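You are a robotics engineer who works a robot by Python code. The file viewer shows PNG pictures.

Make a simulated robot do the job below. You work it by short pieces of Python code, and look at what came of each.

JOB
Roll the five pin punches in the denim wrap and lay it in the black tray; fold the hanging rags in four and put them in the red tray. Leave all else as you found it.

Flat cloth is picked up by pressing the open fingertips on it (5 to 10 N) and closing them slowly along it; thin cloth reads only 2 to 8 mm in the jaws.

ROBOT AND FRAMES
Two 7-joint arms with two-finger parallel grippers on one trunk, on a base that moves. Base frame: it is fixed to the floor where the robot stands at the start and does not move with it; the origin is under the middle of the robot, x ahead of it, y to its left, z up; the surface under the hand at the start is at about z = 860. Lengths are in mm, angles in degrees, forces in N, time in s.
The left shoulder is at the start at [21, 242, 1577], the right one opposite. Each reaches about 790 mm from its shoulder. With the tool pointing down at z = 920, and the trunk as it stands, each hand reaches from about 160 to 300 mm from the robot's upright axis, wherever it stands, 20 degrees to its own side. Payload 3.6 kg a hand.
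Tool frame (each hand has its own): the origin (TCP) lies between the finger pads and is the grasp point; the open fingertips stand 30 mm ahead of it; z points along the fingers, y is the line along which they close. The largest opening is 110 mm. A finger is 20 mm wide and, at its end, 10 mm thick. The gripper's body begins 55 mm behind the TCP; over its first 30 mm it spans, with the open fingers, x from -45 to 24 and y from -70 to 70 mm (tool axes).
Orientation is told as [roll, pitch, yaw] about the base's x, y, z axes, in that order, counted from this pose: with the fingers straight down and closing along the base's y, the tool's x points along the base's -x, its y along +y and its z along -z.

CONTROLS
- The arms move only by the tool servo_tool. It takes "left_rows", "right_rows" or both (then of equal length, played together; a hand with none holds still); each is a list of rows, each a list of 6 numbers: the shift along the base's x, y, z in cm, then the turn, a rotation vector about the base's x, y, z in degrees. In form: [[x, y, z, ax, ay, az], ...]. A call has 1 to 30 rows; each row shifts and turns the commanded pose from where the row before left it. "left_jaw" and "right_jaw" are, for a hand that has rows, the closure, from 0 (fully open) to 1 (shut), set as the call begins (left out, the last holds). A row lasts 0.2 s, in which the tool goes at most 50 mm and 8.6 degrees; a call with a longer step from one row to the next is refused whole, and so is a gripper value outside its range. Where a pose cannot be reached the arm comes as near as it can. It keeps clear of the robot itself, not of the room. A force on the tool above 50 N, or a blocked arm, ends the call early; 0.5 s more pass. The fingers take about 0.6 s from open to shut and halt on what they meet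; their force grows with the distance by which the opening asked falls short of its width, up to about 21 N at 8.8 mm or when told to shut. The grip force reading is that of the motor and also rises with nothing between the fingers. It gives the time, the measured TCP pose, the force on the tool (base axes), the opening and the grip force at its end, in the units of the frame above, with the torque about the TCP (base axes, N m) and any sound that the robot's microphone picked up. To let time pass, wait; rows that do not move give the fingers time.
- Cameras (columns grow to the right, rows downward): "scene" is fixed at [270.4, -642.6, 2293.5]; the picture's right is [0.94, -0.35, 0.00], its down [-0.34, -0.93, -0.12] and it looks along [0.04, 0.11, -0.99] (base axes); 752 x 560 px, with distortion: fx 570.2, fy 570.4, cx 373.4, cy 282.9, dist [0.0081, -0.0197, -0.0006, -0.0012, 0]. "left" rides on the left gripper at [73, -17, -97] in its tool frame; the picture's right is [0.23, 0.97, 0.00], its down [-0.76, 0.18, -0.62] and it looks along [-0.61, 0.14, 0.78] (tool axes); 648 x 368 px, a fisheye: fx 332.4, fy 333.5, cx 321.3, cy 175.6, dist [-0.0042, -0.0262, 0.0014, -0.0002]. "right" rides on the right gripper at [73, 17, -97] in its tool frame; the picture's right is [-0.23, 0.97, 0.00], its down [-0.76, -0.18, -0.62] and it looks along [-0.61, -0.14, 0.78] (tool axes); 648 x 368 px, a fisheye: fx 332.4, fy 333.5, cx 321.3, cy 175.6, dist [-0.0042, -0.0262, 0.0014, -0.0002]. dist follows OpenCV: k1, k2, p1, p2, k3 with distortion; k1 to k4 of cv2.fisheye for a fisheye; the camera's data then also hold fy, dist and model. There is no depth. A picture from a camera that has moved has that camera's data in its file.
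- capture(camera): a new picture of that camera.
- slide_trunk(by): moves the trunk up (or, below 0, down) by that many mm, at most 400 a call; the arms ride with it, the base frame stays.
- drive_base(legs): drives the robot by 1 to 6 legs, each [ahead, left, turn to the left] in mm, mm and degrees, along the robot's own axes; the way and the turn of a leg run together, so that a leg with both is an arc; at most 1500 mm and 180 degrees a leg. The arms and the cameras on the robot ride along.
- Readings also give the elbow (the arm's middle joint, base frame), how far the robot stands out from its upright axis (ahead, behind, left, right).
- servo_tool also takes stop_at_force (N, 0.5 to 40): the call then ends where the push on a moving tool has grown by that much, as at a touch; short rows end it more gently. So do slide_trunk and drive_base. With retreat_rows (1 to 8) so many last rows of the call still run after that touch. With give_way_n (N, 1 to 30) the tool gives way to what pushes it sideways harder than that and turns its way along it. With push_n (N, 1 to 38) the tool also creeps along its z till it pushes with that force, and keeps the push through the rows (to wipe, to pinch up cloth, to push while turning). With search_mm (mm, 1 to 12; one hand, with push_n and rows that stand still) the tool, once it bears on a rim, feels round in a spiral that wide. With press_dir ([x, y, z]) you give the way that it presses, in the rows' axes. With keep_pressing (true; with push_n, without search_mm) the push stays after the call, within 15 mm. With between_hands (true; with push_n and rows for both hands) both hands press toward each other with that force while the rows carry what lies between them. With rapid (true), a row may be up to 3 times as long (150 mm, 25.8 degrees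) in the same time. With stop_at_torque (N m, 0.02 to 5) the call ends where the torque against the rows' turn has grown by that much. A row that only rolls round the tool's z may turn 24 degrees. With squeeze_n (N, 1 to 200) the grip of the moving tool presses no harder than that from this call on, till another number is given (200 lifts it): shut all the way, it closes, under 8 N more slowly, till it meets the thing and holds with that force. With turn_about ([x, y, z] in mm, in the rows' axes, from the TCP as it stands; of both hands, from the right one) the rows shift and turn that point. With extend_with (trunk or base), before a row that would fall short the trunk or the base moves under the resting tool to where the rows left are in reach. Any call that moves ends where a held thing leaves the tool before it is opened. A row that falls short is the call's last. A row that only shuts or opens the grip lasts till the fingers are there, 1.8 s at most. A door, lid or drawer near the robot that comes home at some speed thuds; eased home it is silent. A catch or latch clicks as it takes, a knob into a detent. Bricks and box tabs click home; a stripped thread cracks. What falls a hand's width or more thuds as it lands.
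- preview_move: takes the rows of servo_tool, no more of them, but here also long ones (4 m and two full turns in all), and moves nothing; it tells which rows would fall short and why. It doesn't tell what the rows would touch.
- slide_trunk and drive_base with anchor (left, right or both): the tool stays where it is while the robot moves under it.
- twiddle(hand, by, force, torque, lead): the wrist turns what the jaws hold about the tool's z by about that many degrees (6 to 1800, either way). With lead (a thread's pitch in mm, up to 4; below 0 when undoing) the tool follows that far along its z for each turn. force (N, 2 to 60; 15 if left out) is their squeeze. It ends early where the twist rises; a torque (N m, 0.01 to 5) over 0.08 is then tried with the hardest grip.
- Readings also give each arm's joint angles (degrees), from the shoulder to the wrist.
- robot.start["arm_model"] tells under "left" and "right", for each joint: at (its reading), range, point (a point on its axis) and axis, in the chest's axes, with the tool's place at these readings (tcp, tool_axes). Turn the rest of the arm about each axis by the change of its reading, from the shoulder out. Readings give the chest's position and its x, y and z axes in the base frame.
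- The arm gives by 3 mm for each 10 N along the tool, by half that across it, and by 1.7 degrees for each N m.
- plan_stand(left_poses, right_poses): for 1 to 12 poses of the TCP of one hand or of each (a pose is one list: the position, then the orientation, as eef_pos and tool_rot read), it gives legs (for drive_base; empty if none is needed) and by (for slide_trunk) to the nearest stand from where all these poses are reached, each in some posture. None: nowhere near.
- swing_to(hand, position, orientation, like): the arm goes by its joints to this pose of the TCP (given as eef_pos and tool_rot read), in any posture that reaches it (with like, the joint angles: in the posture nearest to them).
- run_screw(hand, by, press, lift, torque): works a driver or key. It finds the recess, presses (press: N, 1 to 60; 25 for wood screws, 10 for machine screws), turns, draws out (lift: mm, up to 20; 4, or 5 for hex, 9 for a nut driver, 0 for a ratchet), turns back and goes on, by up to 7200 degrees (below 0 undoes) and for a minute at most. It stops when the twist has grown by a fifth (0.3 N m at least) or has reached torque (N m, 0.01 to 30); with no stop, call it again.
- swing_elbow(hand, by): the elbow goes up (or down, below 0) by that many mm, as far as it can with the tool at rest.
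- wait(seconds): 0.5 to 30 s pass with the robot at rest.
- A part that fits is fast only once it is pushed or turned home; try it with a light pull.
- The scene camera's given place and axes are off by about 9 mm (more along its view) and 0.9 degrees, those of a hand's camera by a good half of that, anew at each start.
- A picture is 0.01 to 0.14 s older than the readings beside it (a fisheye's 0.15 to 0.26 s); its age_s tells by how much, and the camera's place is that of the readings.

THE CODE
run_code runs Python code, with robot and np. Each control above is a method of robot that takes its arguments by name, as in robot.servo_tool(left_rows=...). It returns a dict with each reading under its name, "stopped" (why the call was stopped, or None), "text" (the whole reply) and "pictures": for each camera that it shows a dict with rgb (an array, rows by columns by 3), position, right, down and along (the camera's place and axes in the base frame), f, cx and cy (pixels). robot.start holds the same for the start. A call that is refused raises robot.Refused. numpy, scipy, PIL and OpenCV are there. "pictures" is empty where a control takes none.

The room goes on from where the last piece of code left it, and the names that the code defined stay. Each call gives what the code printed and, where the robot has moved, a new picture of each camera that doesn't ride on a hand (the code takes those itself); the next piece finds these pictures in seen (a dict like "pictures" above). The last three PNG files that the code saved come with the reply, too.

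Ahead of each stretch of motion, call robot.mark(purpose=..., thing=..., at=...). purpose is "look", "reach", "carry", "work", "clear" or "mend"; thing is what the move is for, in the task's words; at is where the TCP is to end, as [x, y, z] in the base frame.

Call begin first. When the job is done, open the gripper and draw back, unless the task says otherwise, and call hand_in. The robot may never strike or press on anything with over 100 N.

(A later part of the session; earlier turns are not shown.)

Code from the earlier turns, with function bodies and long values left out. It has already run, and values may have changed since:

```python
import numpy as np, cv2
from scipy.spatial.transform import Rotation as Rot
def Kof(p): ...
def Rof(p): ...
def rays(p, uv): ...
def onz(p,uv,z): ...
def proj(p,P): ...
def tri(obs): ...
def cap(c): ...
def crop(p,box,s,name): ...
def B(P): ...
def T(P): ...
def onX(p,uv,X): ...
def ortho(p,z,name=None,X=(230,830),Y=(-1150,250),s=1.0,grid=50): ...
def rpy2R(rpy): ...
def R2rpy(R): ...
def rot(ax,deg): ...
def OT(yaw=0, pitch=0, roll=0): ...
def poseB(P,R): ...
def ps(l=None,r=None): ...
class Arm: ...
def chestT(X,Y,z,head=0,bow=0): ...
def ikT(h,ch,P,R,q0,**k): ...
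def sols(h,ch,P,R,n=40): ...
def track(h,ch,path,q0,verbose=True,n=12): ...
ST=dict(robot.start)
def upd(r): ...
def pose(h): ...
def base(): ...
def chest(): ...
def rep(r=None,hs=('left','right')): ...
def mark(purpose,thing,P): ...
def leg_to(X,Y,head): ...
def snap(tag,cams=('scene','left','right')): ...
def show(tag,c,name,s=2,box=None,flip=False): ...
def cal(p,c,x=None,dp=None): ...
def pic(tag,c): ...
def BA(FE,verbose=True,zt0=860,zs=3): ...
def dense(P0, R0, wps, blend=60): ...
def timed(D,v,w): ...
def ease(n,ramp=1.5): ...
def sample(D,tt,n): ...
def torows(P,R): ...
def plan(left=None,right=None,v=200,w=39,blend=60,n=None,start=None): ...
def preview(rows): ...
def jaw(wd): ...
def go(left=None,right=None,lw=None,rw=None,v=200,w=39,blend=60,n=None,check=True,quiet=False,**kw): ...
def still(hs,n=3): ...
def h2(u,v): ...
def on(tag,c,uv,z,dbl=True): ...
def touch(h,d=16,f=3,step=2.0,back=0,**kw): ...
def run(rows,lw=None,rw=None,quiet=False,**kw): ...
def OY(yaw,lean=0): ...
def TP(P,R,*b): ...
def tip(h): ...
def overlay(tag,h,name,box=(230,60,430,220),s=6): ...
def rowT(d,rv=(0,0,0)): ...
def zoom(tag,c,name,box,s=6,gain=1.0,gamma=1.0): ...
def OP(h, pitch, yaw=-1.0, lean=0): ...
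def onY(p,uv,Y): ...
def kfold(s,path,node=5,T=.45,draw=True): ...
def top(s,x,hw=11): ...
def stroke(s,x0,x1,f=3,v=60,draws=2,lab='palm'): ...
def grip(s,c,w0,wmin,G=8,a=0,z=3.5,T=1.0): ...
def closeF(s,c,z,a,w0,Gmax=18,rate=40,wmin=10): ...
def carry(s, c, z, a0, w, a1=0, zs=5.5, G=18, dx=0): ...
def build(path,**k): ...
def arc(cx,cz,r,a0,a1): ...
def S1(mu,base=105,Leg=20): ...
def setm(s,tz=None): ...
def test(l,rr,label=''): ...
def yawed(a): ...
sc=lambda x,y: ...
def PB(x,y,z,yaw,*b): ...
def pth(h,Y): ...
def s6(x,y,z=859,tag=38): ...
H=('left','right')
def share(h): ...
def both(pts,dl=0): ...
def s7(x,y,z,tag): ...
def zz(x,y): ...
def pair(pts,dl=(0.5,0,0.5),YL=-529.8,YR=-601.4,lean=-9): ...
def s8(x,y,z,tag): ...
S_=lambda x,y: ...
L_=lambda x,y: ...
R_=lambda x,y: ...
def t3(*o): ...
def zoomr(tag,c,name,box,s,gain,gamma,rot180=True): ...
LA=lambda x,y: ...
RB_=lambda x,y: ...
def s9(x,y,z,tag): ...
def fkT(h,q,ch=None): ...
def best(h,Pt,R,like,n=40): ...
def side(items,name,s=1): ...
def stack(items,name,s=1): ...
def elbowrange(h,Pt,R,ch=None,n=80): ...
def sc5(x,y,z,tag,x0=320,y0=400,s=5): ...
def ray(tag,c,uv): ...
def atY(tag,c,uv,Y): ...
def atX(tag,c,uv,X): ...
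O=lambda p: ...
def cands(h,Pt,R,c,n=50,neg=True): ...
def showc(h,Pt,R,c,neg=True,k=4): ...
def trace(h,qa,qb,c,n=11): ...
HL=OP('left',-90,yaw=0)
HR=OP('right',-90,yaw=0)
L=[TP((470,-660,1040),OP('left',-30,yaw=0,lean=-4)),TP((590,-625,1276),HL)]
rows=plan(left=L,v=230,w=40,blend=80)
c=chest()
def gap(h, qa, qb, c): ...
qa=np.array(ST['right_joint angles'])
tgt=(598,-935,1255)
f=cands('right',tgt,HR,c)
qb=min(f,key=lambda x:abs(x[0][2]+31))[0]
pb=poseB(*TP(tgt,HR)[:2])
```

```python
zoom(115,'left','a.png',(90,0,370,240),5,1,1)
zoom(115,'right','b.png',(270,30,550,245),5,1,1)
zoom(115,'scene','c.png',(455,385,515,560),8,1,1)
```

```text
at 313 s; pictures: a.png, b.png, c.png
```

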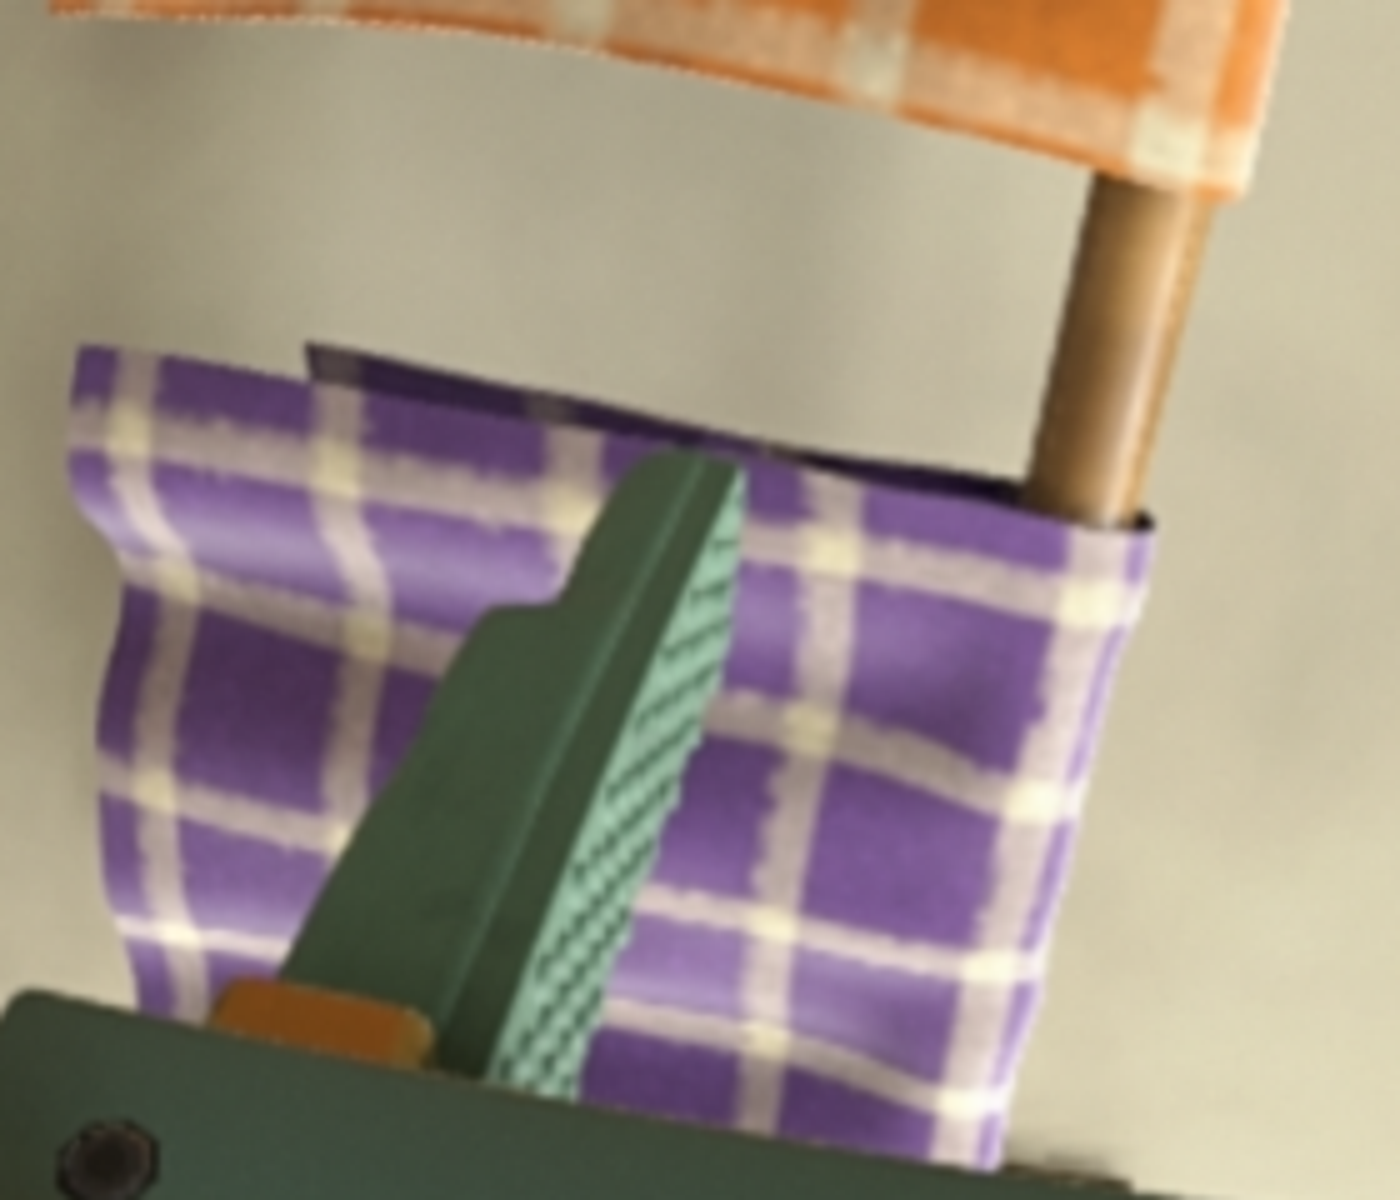

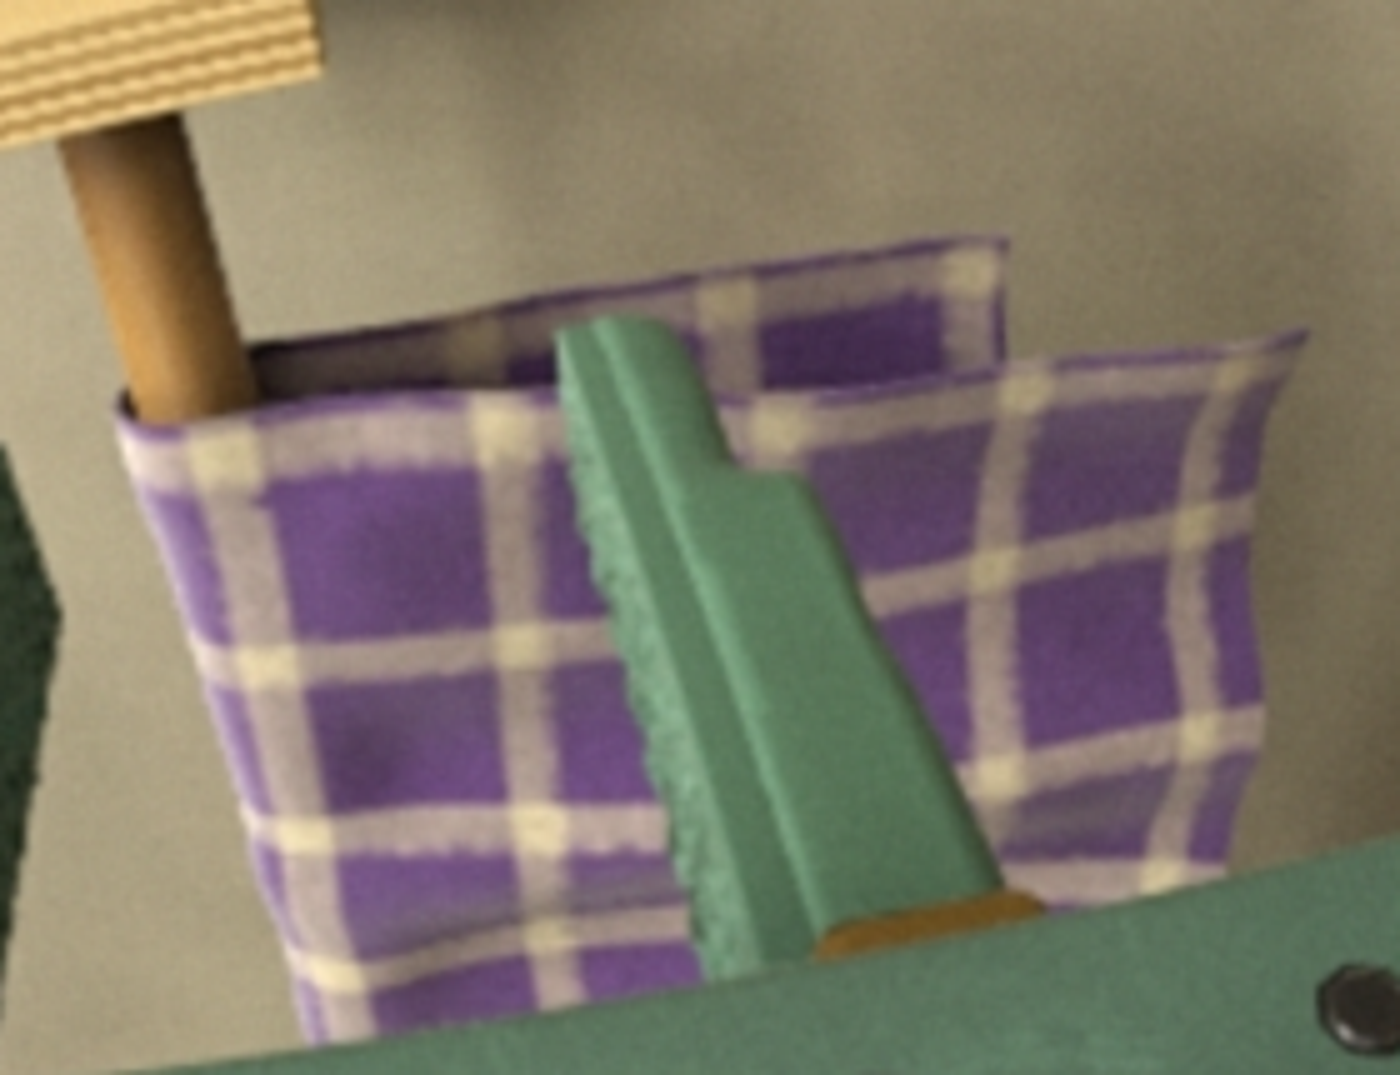

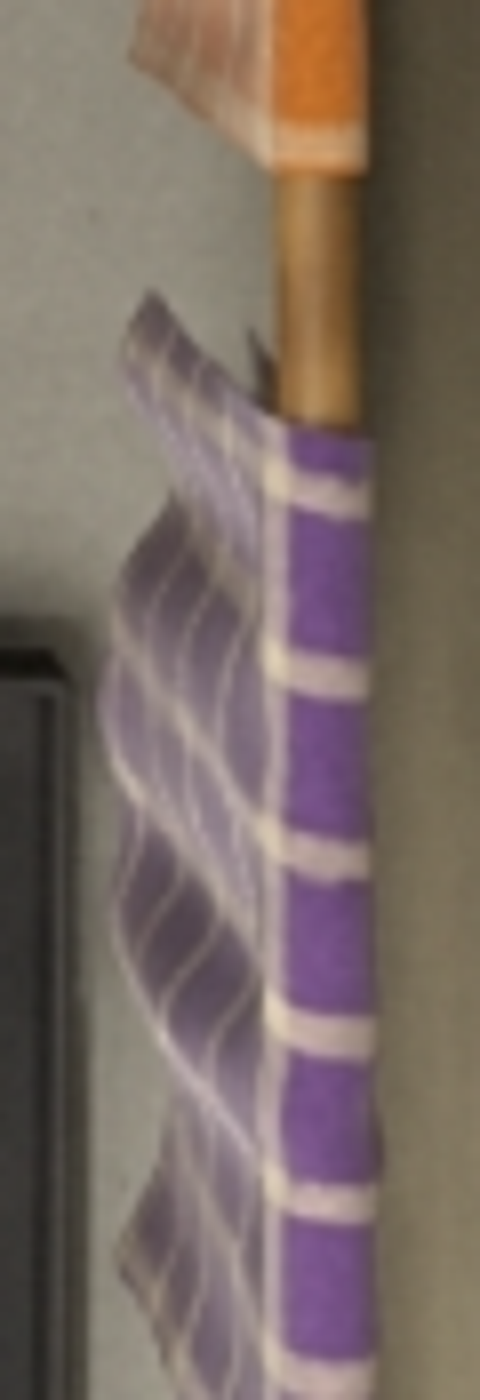

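```python
def triT(obs):
    A=np.zeros((3,3)); b=np.zeros(3); rs=[]
    for tag,cam,uv in obs:
        a,d=ray(tag,cam,uv); d=d/np.linalg.norm(d); M=np.eye(3)-np.outer(d,d); A+=M; b+=M@a; rs.append((a,M))
    P=np.linalg.solve(A,b)
    return P,[round(float(np.linalg.norm(M@(P-a))),1) for a,M in rs]
def ray(tag,c,uv):
    p=pic(tag,c); d=np.array(rays(p,[(uv[0]/2,uv[1]/2)])).reshape(3)
    return T(p['position']),T(d)
# check conventions against on()
a,d=ray(113,'right',(600,300)); print(a+d*(860-a[2])/d[2],on(113,'right',[(600,300)],860))
zl=lambda x,y:((x/5+90)*2,(y/5)*2); zr=lambda x,y:((x/5+270)*2,(y/5+30)*2); zs=lambda x,y:((x/8+455)*2,(y/8+385)*2)
print('LF corner',triT([(115,'left',zl(80,346)),(115,'scene',zs(152,288))]))
print('LB corner',triT([(115,'left',zl(305,342)),(115,'scene',zs(250,325))]))
print('RF corner',triT([(115,'right',zr(1308,330)),(115,'scene',zs(115,1258))]))
print('S1 crossings')
for l,s in [((1093,603),(278,480)),((1035,800),(272,655)),((995,968),(268,835)),((968,1100),(272,1010))]: print(triT([(115,'left',zl(*l)),(115,'scene',zs(*s))]))
for rr,s in [((268,665),(272,1360)),((303,835),(270,1180)),((335,972),(272,1010))]: print(triT([(115,'right',zr(*rr)),(115,'scene',zs(*s))]))
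print('rail scene',[on(115,'scene',[zs(x,300)],1276)[0] for x in (278,362)])
for X in (690,695):
    print(X,'left rail',[atX(115,'left',zl(*p),X).round(1) for p in [(1092,180),(1215,205),(1028,485),(1143,510)]])
    print(X,'right rail',[atX(115,'right',zr(*p),X).round(1) for p in [(58,145),(182,113),(132,410),(252,380)]])
print('RB',atX(115,'right',zr(1008,238),703),'edges at rail',atX(115,'left',zl(1100,530),683),atX(115,'right',zr(190,424),683))
```

```text
[ 799.9 -732.1  860. ] [[ 800.5 -732.4  860. ]]
LF corner (array([ 677.5, -656.3, 1112.9]), [3.5, 3.5])
LB corner (array([ 695.8, -660.4, 1147.1]), [3.3, 3.3])
RF corner (array([ 670.7, -892. , 1107.3]), [2.2, 2.2])
S1 crossings
(array([ 676.1, -674.4, 1282.4]), [2.8, 2.8])
(array([ 674.5, -711.3, 1280.4]), [2.7, 2.7])
(array([ 673.5, -748.4, 1279.9]), [2.3, 2.3])
(array([ 674.2, -784. , 1280.3]), [1.9, 1.9])
(array([ 677.9, -859.2, 1274. ]), [3.1, 3.1])
(array([ 678.2, -822.2, 1276.1]), [4.0, 4.0])
(array([ 679.1, -786.7, 1277.8]), [4.3, 4.3])
rail scene [array([ 678.6, -634.3, 1276. ]), array([ 696.8, -634.1, 1276. ])]
690 left rail [array([ 690. , -617.1, 1269.4]), array([ 690. , -617. , 1287.2]), array([ 690. , -667. , 1269.8]), array([ 690. , -667.4, 1288. ])]
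690 right rail [array([ 690. , -945.9, 1284.8]), array([ 690. , -946.1, 1267.3]), array([ 690. , -903.7, 1285.8]), array([ 690. , -904.4, 1267.5])]
695 left rail [array([ 695. , -618.5, 1269.5]), array([ 695. , -618.3, 1287.7]), array([ 695. , -669.4, 1269.9]), array([ 695. , -669.8, 1288.5])]
695 right rail [array([ 695. , -944.4, 1285.8]), array([ 695. , -944.7, 1267.9]), array([ 695. , -901.3, 1286.8]), array([ 695. , -902. , 1268.1])]
RB [ 703.  -900.  1147.3] edges at rail [ 683.  -668.7 1281.7] [ 683.  -903.  1276.9]
at 313 s; pictures: none, as the robot has not moved
```

```python
HL=OP('left',-92,yaw=0); HR=OP('right',-94,yaw=0)
mark('reach','purple rag',(663,-785,1277))
L=[TP((640,-686,1278.5),HL),TP((692,-687,1278.7),HL)]
R_w=[TP((640,-884,1276.5),HR),TP((693,-883,1276.8),HR)]
rows=plan(left=L,right=R_w,v=110,blend=25)
print(len(rows['left']),preview(rows))
r=run(rows,lw=60,rw=60)
F0={h:np.array(ST[h+'_force']) for h in H}
print(tip('left'),tip('right'))
snap(116)
stack([pic(116,'left')['rgb'],pic(116,'right')['rgb']],'a.png',2)
```

```text
7 every row is in reach
NOTE ['stops so far: 1']
left: P[ 661.7 -687.9 1277.1] z[1.0, -0.0, 0.04] y[-0.04, 0.0, 1.0] w=59.7 gf=0.1 F[-2.8 -2.6  0.8] q[87, 22, -91, 108, 23, -103, 34] el[420, -403, 1282]
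right: P[ 663.7 -882.8 1275.2] z[1.0, 0.0, 0.07] y[0.07, -0.0, -1.0] w=60.1 gf=0.1 F[ 0.7  0.8 -0.9] q[77, 40, -81, 116, 11, -89, 23] el[372, -1153, 1246]
t 314.7 base [  82.6 -733.1    0. ] chest [ 103.1 -735.5 1316.2]
[ 691.6 -687.9 1278.3] [ 693.7 -882.8 1277.3]
at 315 s; pictures: scene, a.png
```

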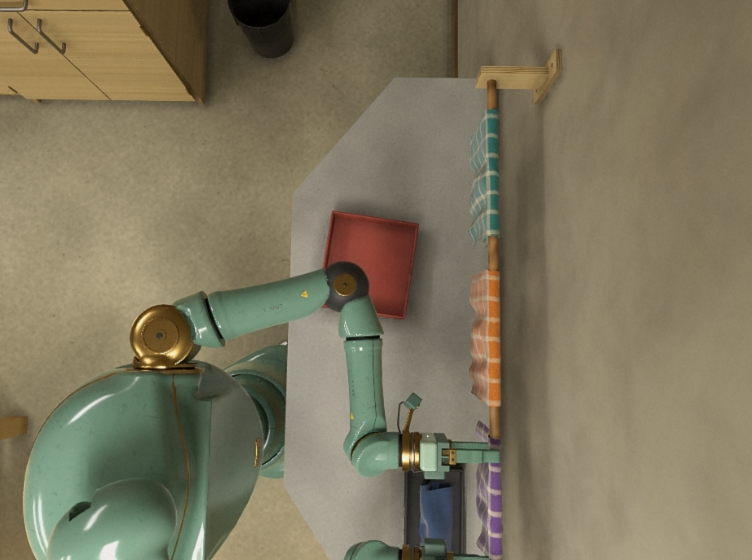

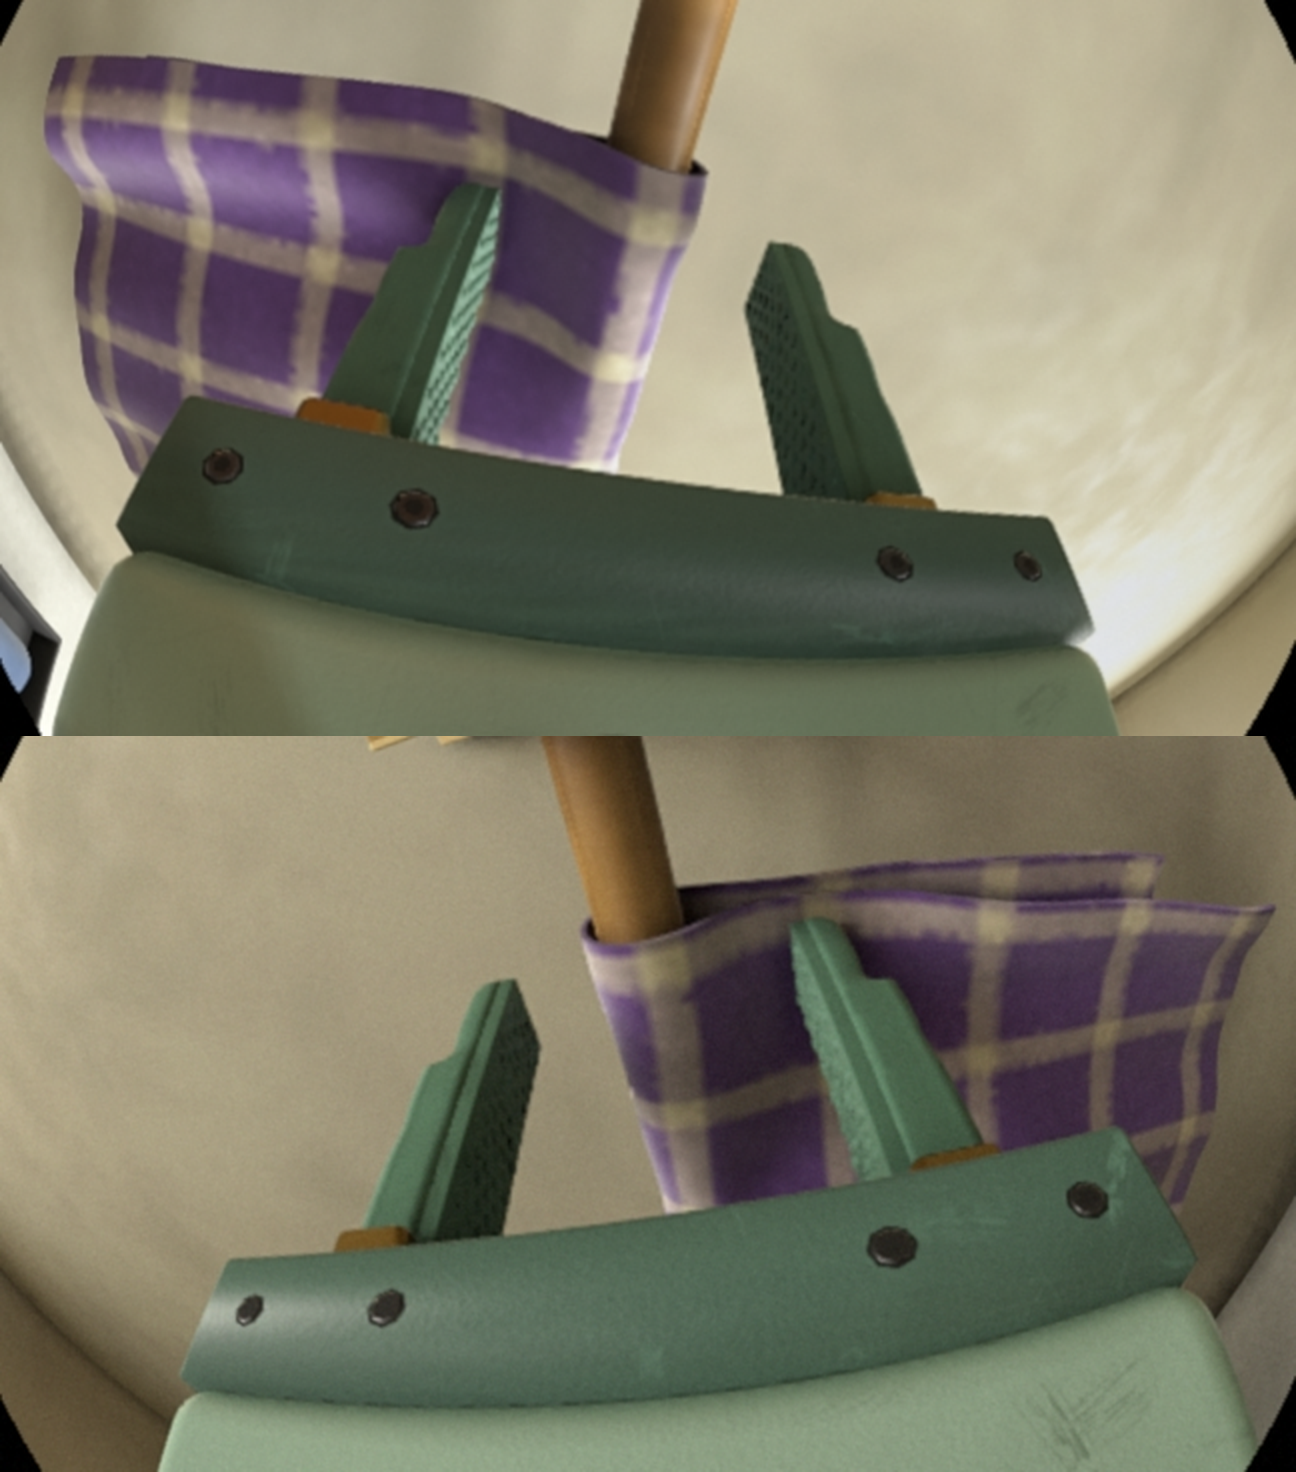

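```python
mark('work','purple rag',(663,-785,1277))
r=run({h:[rowT((0,0,0))]*3 for h in H},lw=0,rw=0,squeeze_n=8)
for h in H: print(h,T(np.array(ST[h+'_force'])-F0[h]),tip(h))
snap(117)
stack([pic(117,'left')['rgb'],pic(117,'right')['rgb']],'a.png',2)
```

```text
NOTE ['stops so far: 1']
left: P[ 662.  -687.3 1276.2] z[1.0, -0.0, 0.03] y[-0.03, 0.0, 1.0] w=20.8 gf=7.6 F[-3.8 -2.3  0.7] q[88, 22, -92, 108, 24, -103, 35] el[420, -402, 1285]
right: P[ 662.9 -883.  1275.1] z[1.0, 0.0, 0.07] y[0.07, -0.01, -1.0] w=21.8 gf=7.7 F[-0.1  0.8  1.3] q[76, 40, -81, 116, 11, -89, 22] el[371, -1154, 1246]
t 317.9 base [  82.6 -733.1    0. ] chest [ 102.8 -735.4 1316.6]
left [-1.1  0.2 -0.1] [ 692.  -687.4 1277.2]
right [-0.8  0.   2.2] [ 692.8 -883.  1277.3]
at 318 s; pictures: scene, a.png
```

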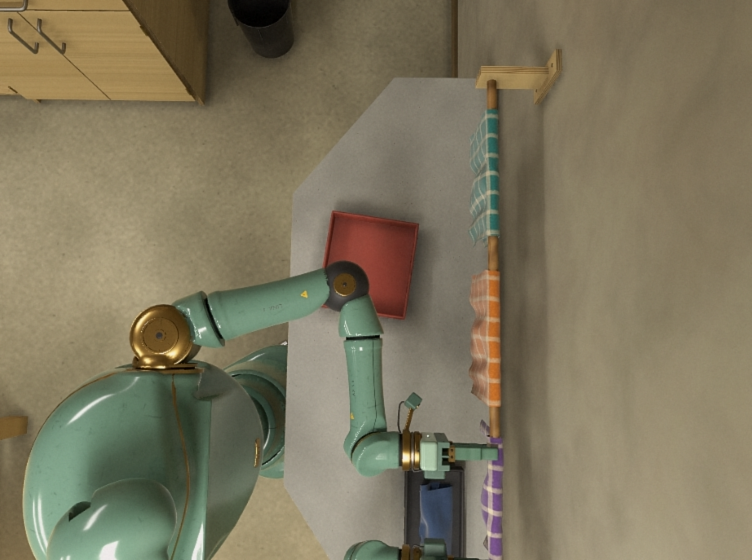

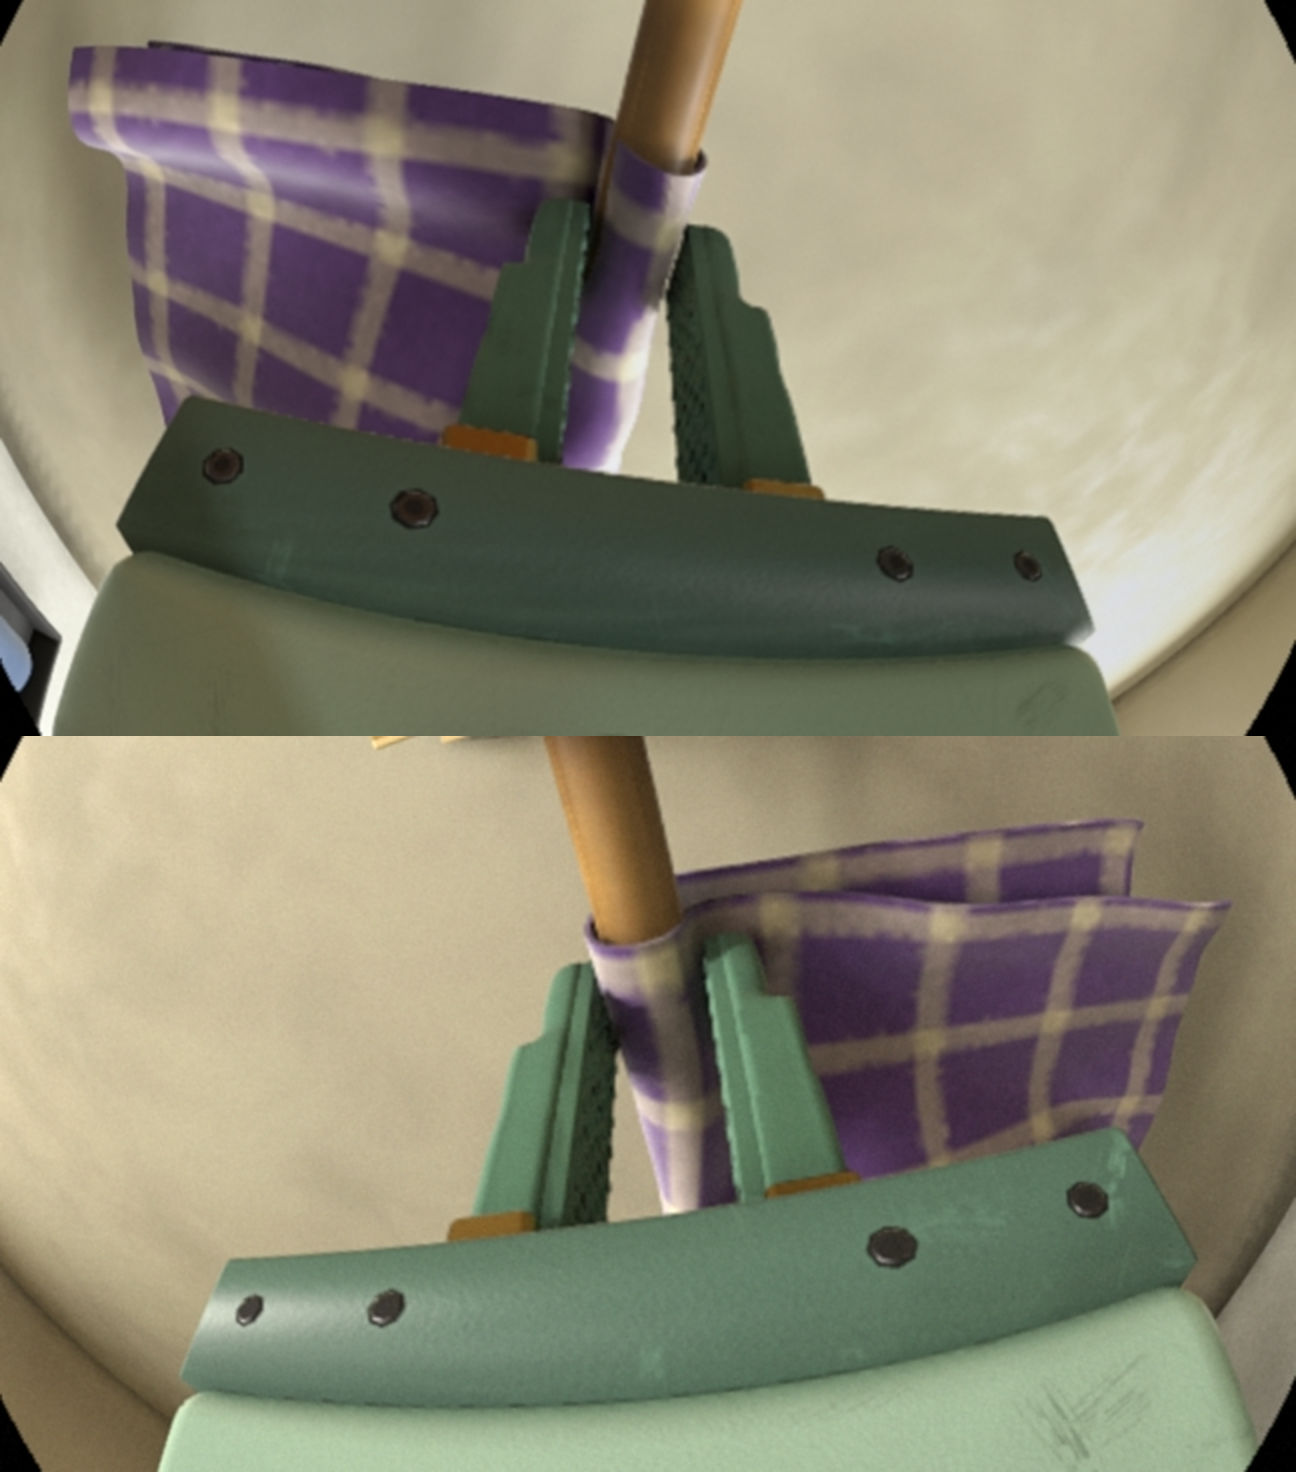

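```python
mark('work','purple rag',(640,-785,1277))
r=run({'left':[rowT((-2.5,0,0))]*9,'right':[rowT((-2.5,0,0.05))]*9})
print(r['stopped'])
for h in H: print(h,T(np.array(ST[h+'_force'])-F0[h]),tip(h))
snap(118)
stack([pic(118,'left')['rgb'],pic(118,'right')['rgb']],'a.png',2)
```

```text
NOTE ['stops so far: 1']
left: P[ 639.4 -687.4 1277.5] z[1.0, -0.0, 0.04] y[-0.04, 0.0, 1.0] w=2.6 gf=8.0 F[-2.7 -2.2  0.5] q[86, 23, -90, 113, 25, -109, 35] el[418, -398, 1275]
right: P[ 640.9 -883.  1276.1] z[1.0, 0.0, 0.07] y[0.07, -0.01, -1.0] w=11.2 gf=8.4 F[ 0.8  0.7 -0.6] q[76, 41, -81, 121, 13, -94, 24] el[367, -1159, 1245]
t 320.2 base [  82.6 -733.1    0. ] chest [ 103.3 -735.4 1315.5]
None
left [ 0.1  0.4 -0.3] [ 669.4 -687.5 1278.6]
right [ 0.1 -0.1  0.3] [ 670.8 -883.  1278.2]
at 320 s; pictures: scene, a.png
```

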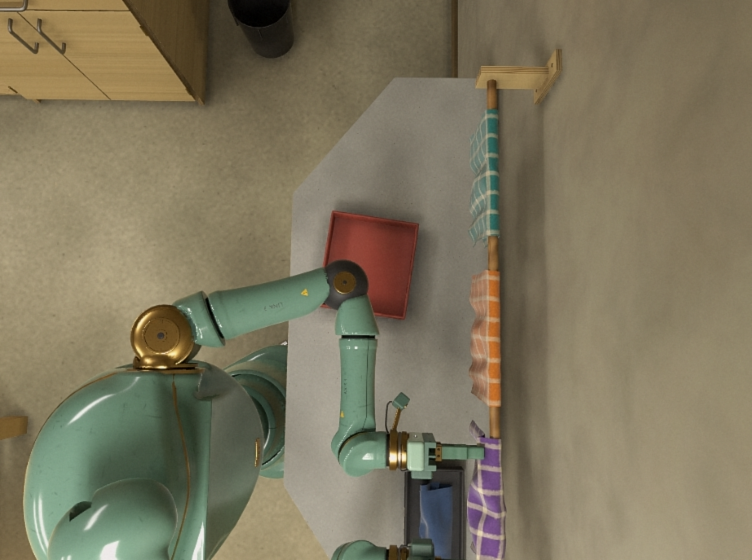

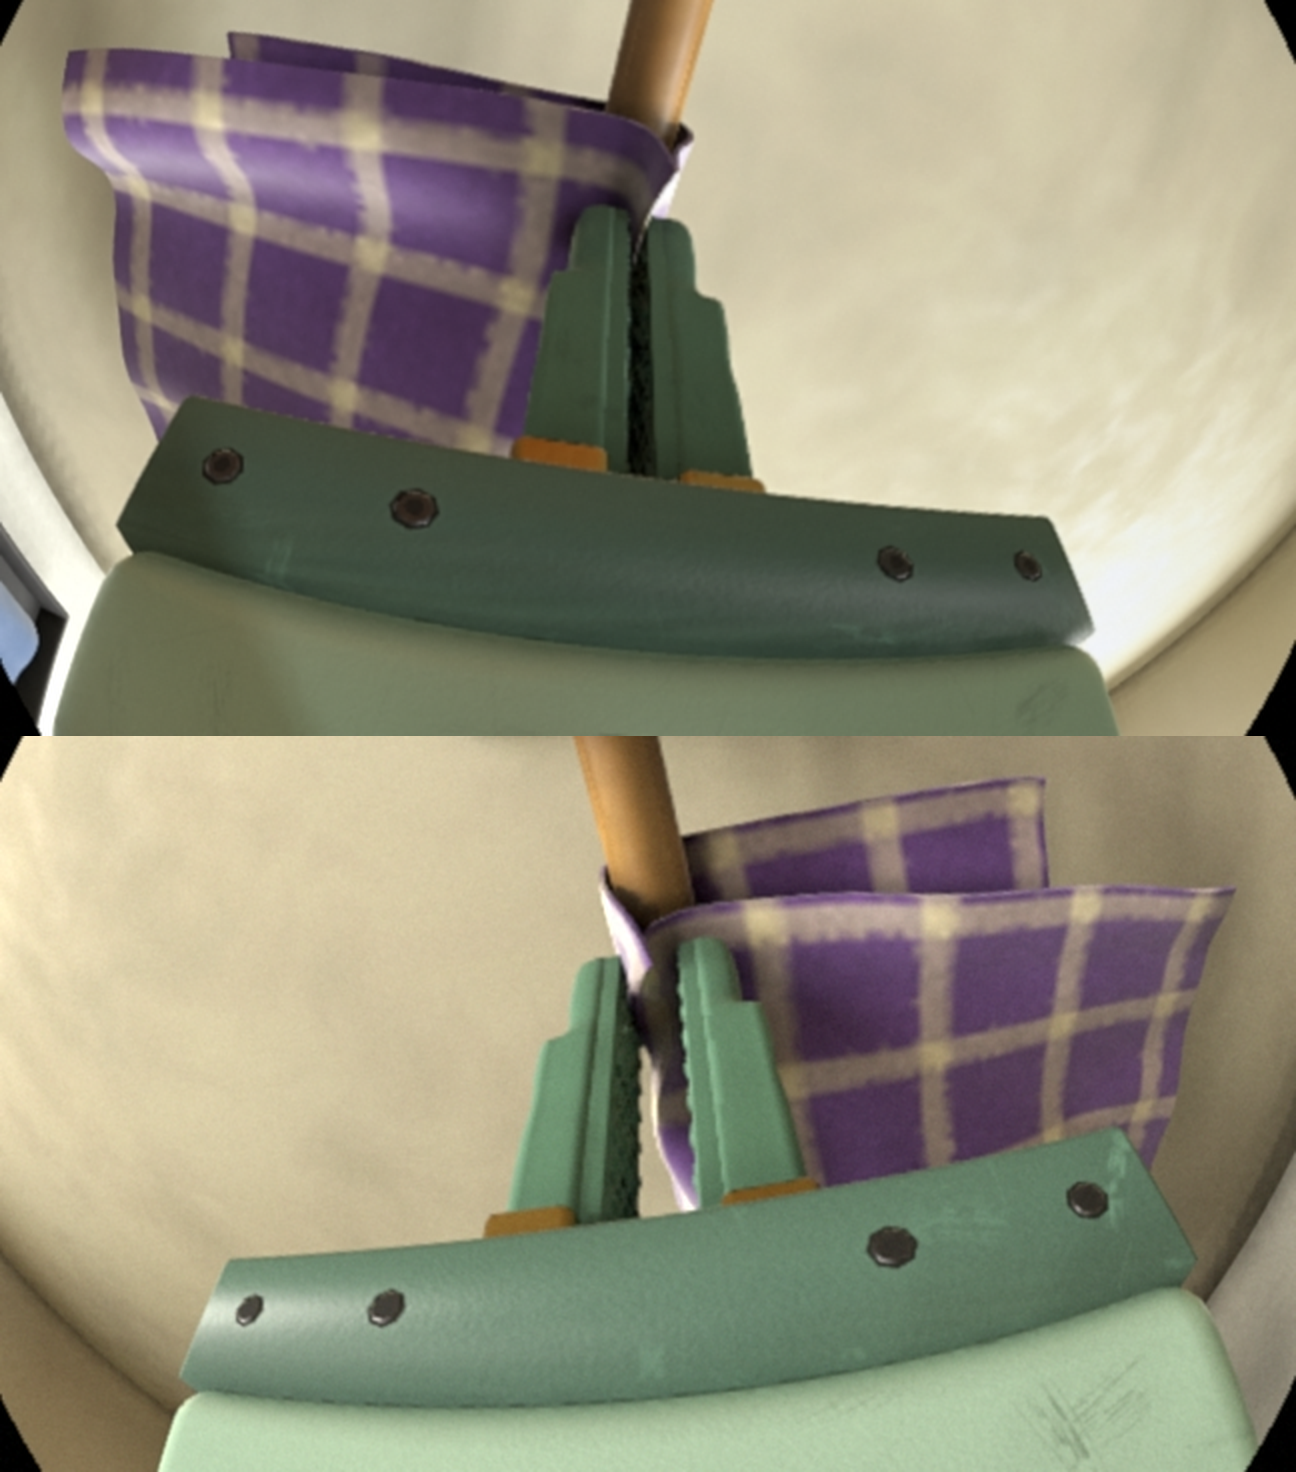

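```python
r=run({h:[rowT((0,0,0))]*2 for h in H},lw=0,rw=0,squeeze_n=200)
snap(119)
stack([pic(119,'left')['rgb'],pic(119,'right')['rgb']],'a.png',2)
```

```text
NOTE ['stops so far: 1']
left: P[ 639.6 -687.7 1277. ] z[1.0, -0.0, 0.03] y[-0.03, 0.0, 1.0] w=2.3 gf=21.2 F[-2.8 -2.2  0.3] q[86, 23, -90, 113, 25, -109, 35] el[419, -399, 1275]
right: P[ 640.4 -883.1 1275.9] z[1.0, 0.0, 0.07] y[0.07, -0.01, -1.0] w=9.6 gf=21.3 F[ 0.9  0.8 -0.7] q[76, 41, -81, 121, 13, -94, 24] el[367, -1160, 1244]
t 322.2 base [  82.6 -733.1    0. ] chest [ 103.4 -735.5 1315.5]
at 322 s; pictures: scene, a.png
```

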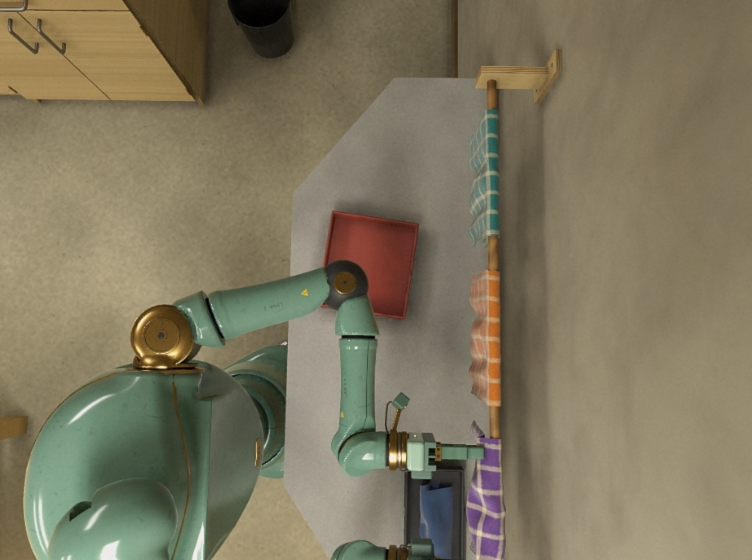

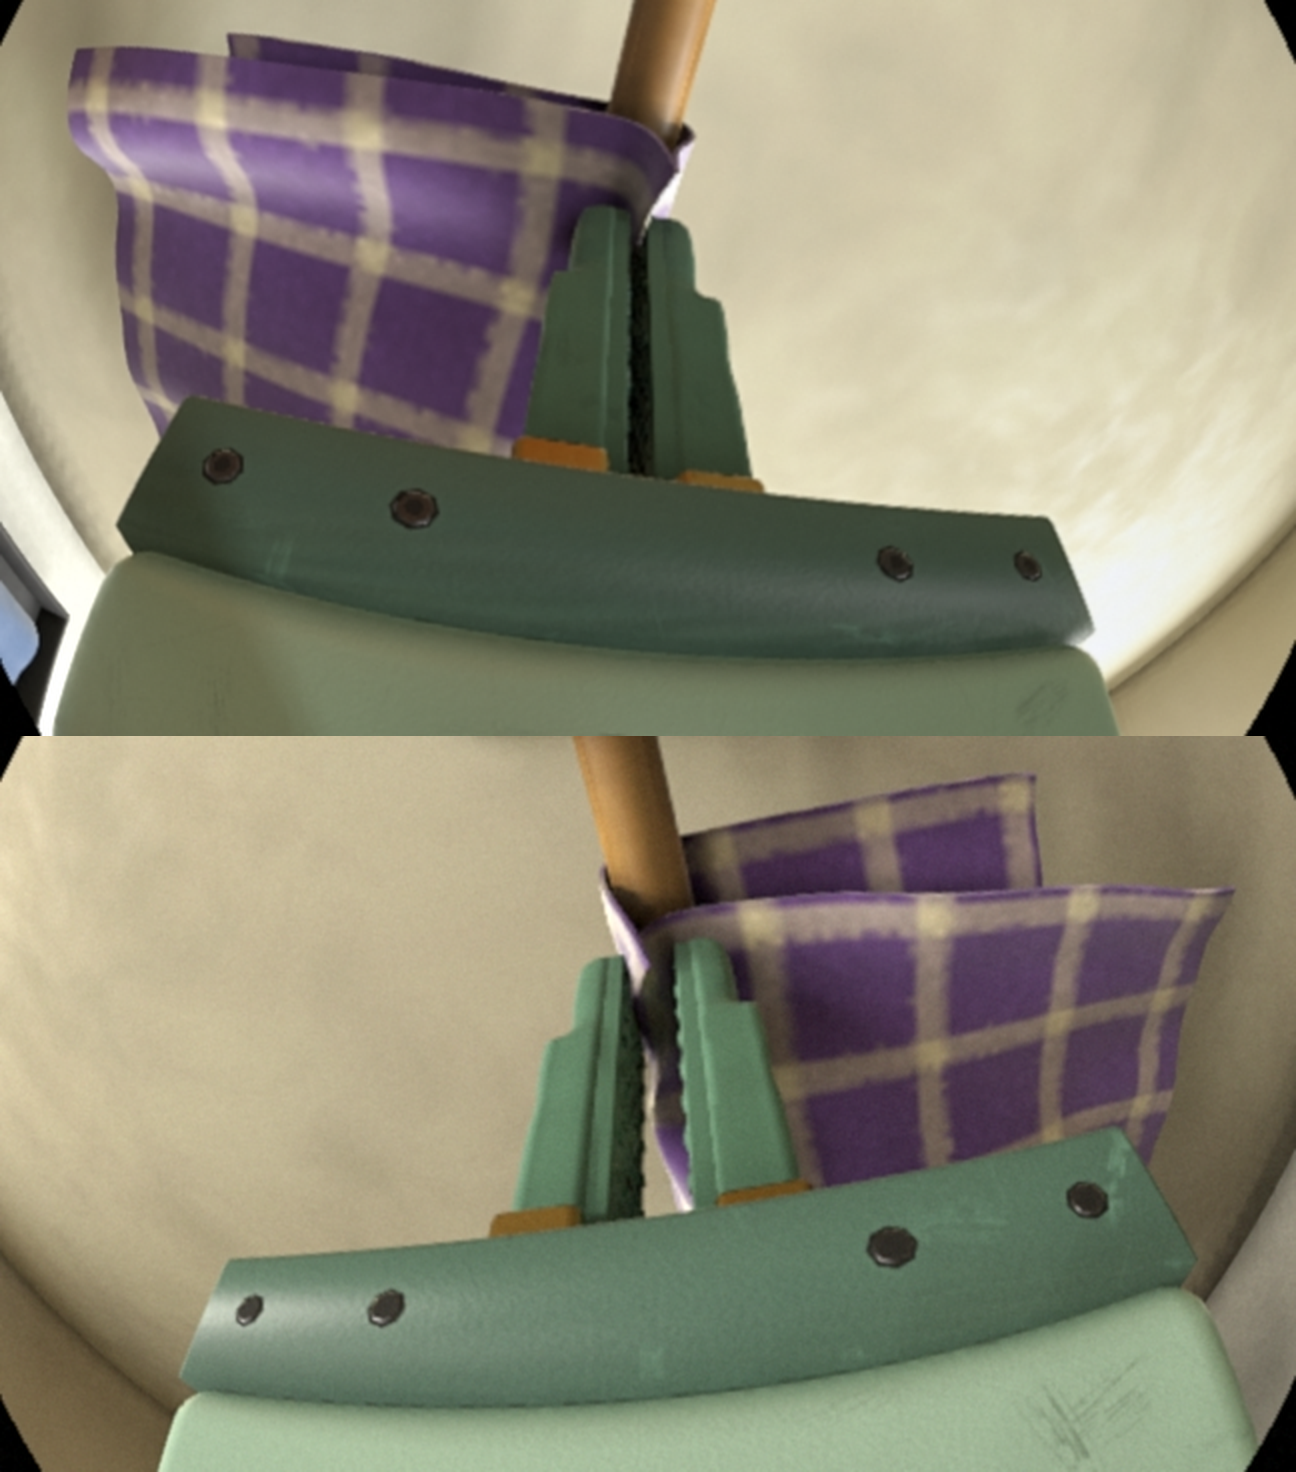

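```python
from scipy.interpolate import PchipInterpolator
RB_M=np.array([B(e) for e in np.eye(3)]).T   # table -> base
def mkrows(Ps,Rs):
    out=[]
    for i in range(1,len(Ps)):
        d=RB_M@(Ps[i]-Ps[i-1])/10; rv=RB_M@np.degrees(Rot.from_matrix(Rs[i]@Rs[i-1].T).as_rotvec())
        out.append([float(x) for x in np.r_[d,rv]])
    return out
def pairpose(cx,cy,cz,yaw,pitch,sep,lean=0):
    l=np.array([-np.sin(np.radians(yaw)),np.cos(np.radians(yaw)),0]); c_=np.array([cx,cy,cz],float)
    return {h:TP(c_+s*sep/2*l,OP(h,pitch,yaw=yaw,lean=lean))[:2] for h,s in (('left',1),('right',-1))}
def pairnow():
    a,b=tip('left'),tip('right'); d=a-b; yaw=np.degrees(np.arctan2(-d[0],d[1])); n_=np.array([np.cos(np.radians(yaw)),np.sin(np.radians(yaw)),0])
    z=(pose('left')[1][:,2]+pose('right')[1][:,2])/2
    return np.r_[(a+b)/2,yaw,-np.degrees(np.arctan2(z@n_,-z[2])),np.linalg.norm(d)]
def pairrows(W,v=150,w=36,n=None,lean=0):
    W=np.array([pairnow()]+[list(x) for x in W],float)
    seg=[max(np.linalg.norm(b[:3]-a[:3])+abs(np.radians(b[3]-a[3]))*a[5]/2*0.7,1e-3)/v for a,b in zip(W,W[1:])]
    seg=[max(s,np.hypot(b[3]-a[3],b[4]-a[4])/w) for s,a,b in zip(seg,W,W[1:])]
    tt=np.r_[0,np.cumsum(seg)]; f=PchipInterpolator(tt,W,axis=0)
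    n=n or int(np.ceil(tt[-1]/0.2+1.2))
    wv=np.minimum(1,np.minimum((np.arange(n)+.5)/1.2,(n-np.arange(n)-.5)/1.2)); u=np.r_[0,np.cumsum(wv)]/wv.sum()
    pp=[pairpose(*f(x*tt[-1]),lean=lean) for x in u]; rows={}
    for h in H:
        P0,R0=pose(h); dP=P0-pp[0][h][0]; dR=Rot.from_matrix(R0@pp[0][h][1].T).as_rotvec()
        Ps=[p[h][0]+dP*max(0,1-x*1.5) for p,x in zip(pp,u)]; Rs=[Rot.from_rotvec(dR*max(0,1-x*1.5)).as_matrix()@p[h][1] for p,x in zip(pp,u)]
        rows[h]=mkrows(Ps,Rs)
    return rows
def rmax(rows): return {h:(len(rows[h]),round(max(np.linalg.norm(x[:3]) for x in rows[h])*10),round(max(np.linalg.norm(x[3:]) for x in rows[h]),1)) for h in rows}
print(pairnow())
sep=pairnow()[5]
W=[(615,-785,1282,0,-84,sep),(565,-770,1190,3,-60,sep),(555,-660,1090,25,-42,sep),(571,-527,1045,50,-35,sep)]
rows=pairrows(W,v=170,w=32)
print(rmax(rows),preview(rows))
```

```text
[ 670.  -785.4 1278.     0.2  -93.   195.3]
{'left': (17, 33, np.float64(6.7)), 'right': (17, 36, np.float64(6.9))} every row is in reach
at 322 s; pictures: scene
```

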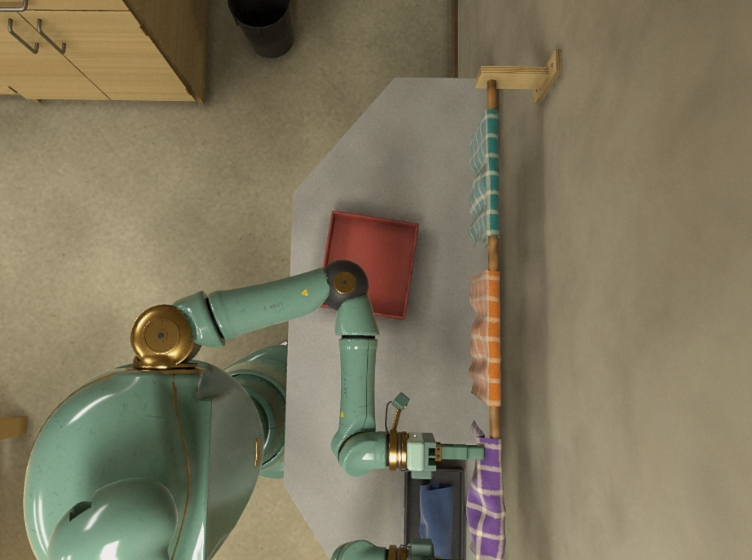

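```python
mark('carry','purple rag',(545,-548,1070))
W=[(615,-785,1282,0,-84,sep),(562,-770,1190,3,-60,sep),(545,-665,1095,25,-42,sep),(553,-535,1042,50,-35,sep)]
rows=pairrows(W,v=160,w=32)
for h in H: rows[h]+=[rowT((0,0,0))]*2
r=run(rows); print(r['stopped'],pairnow())
snap(120)
stack([pic(120,'left')['rgb'],pic(120,'right')['rgb']],'a.png',2)
```

```text
NOTE ['stops so far: 1']
left: P[ 467.2 -484.8 1067. ] z[0.37, 0.44, -0.82] y[0.53, 0.62, 0.58] w=2.3 gf=21.4 F[-0.1 -0.8 -0.8] q[87, 46, -103, 132, 101, -135, 96] el[357, -288, 1281]
right: P[ 617.  -610.5 1066.1] z[0.37, 0.44, -0.82] y[-0.53, -0.62, -0.57] w=9.2 gf=20.8 F[ 0.3  0.6 -0.3] q[71, 0, -75, 73, 74, -74, -49] el[414, -951, 1203]
t 326.6 base [  82.6 -733.1    0. ] chest [ 103.4 -735.2 1315.4]
None [ 553.1 -534.4 1042.    50.   -35.2  195.6]
at 327 s; pictures: scene, a.png
```

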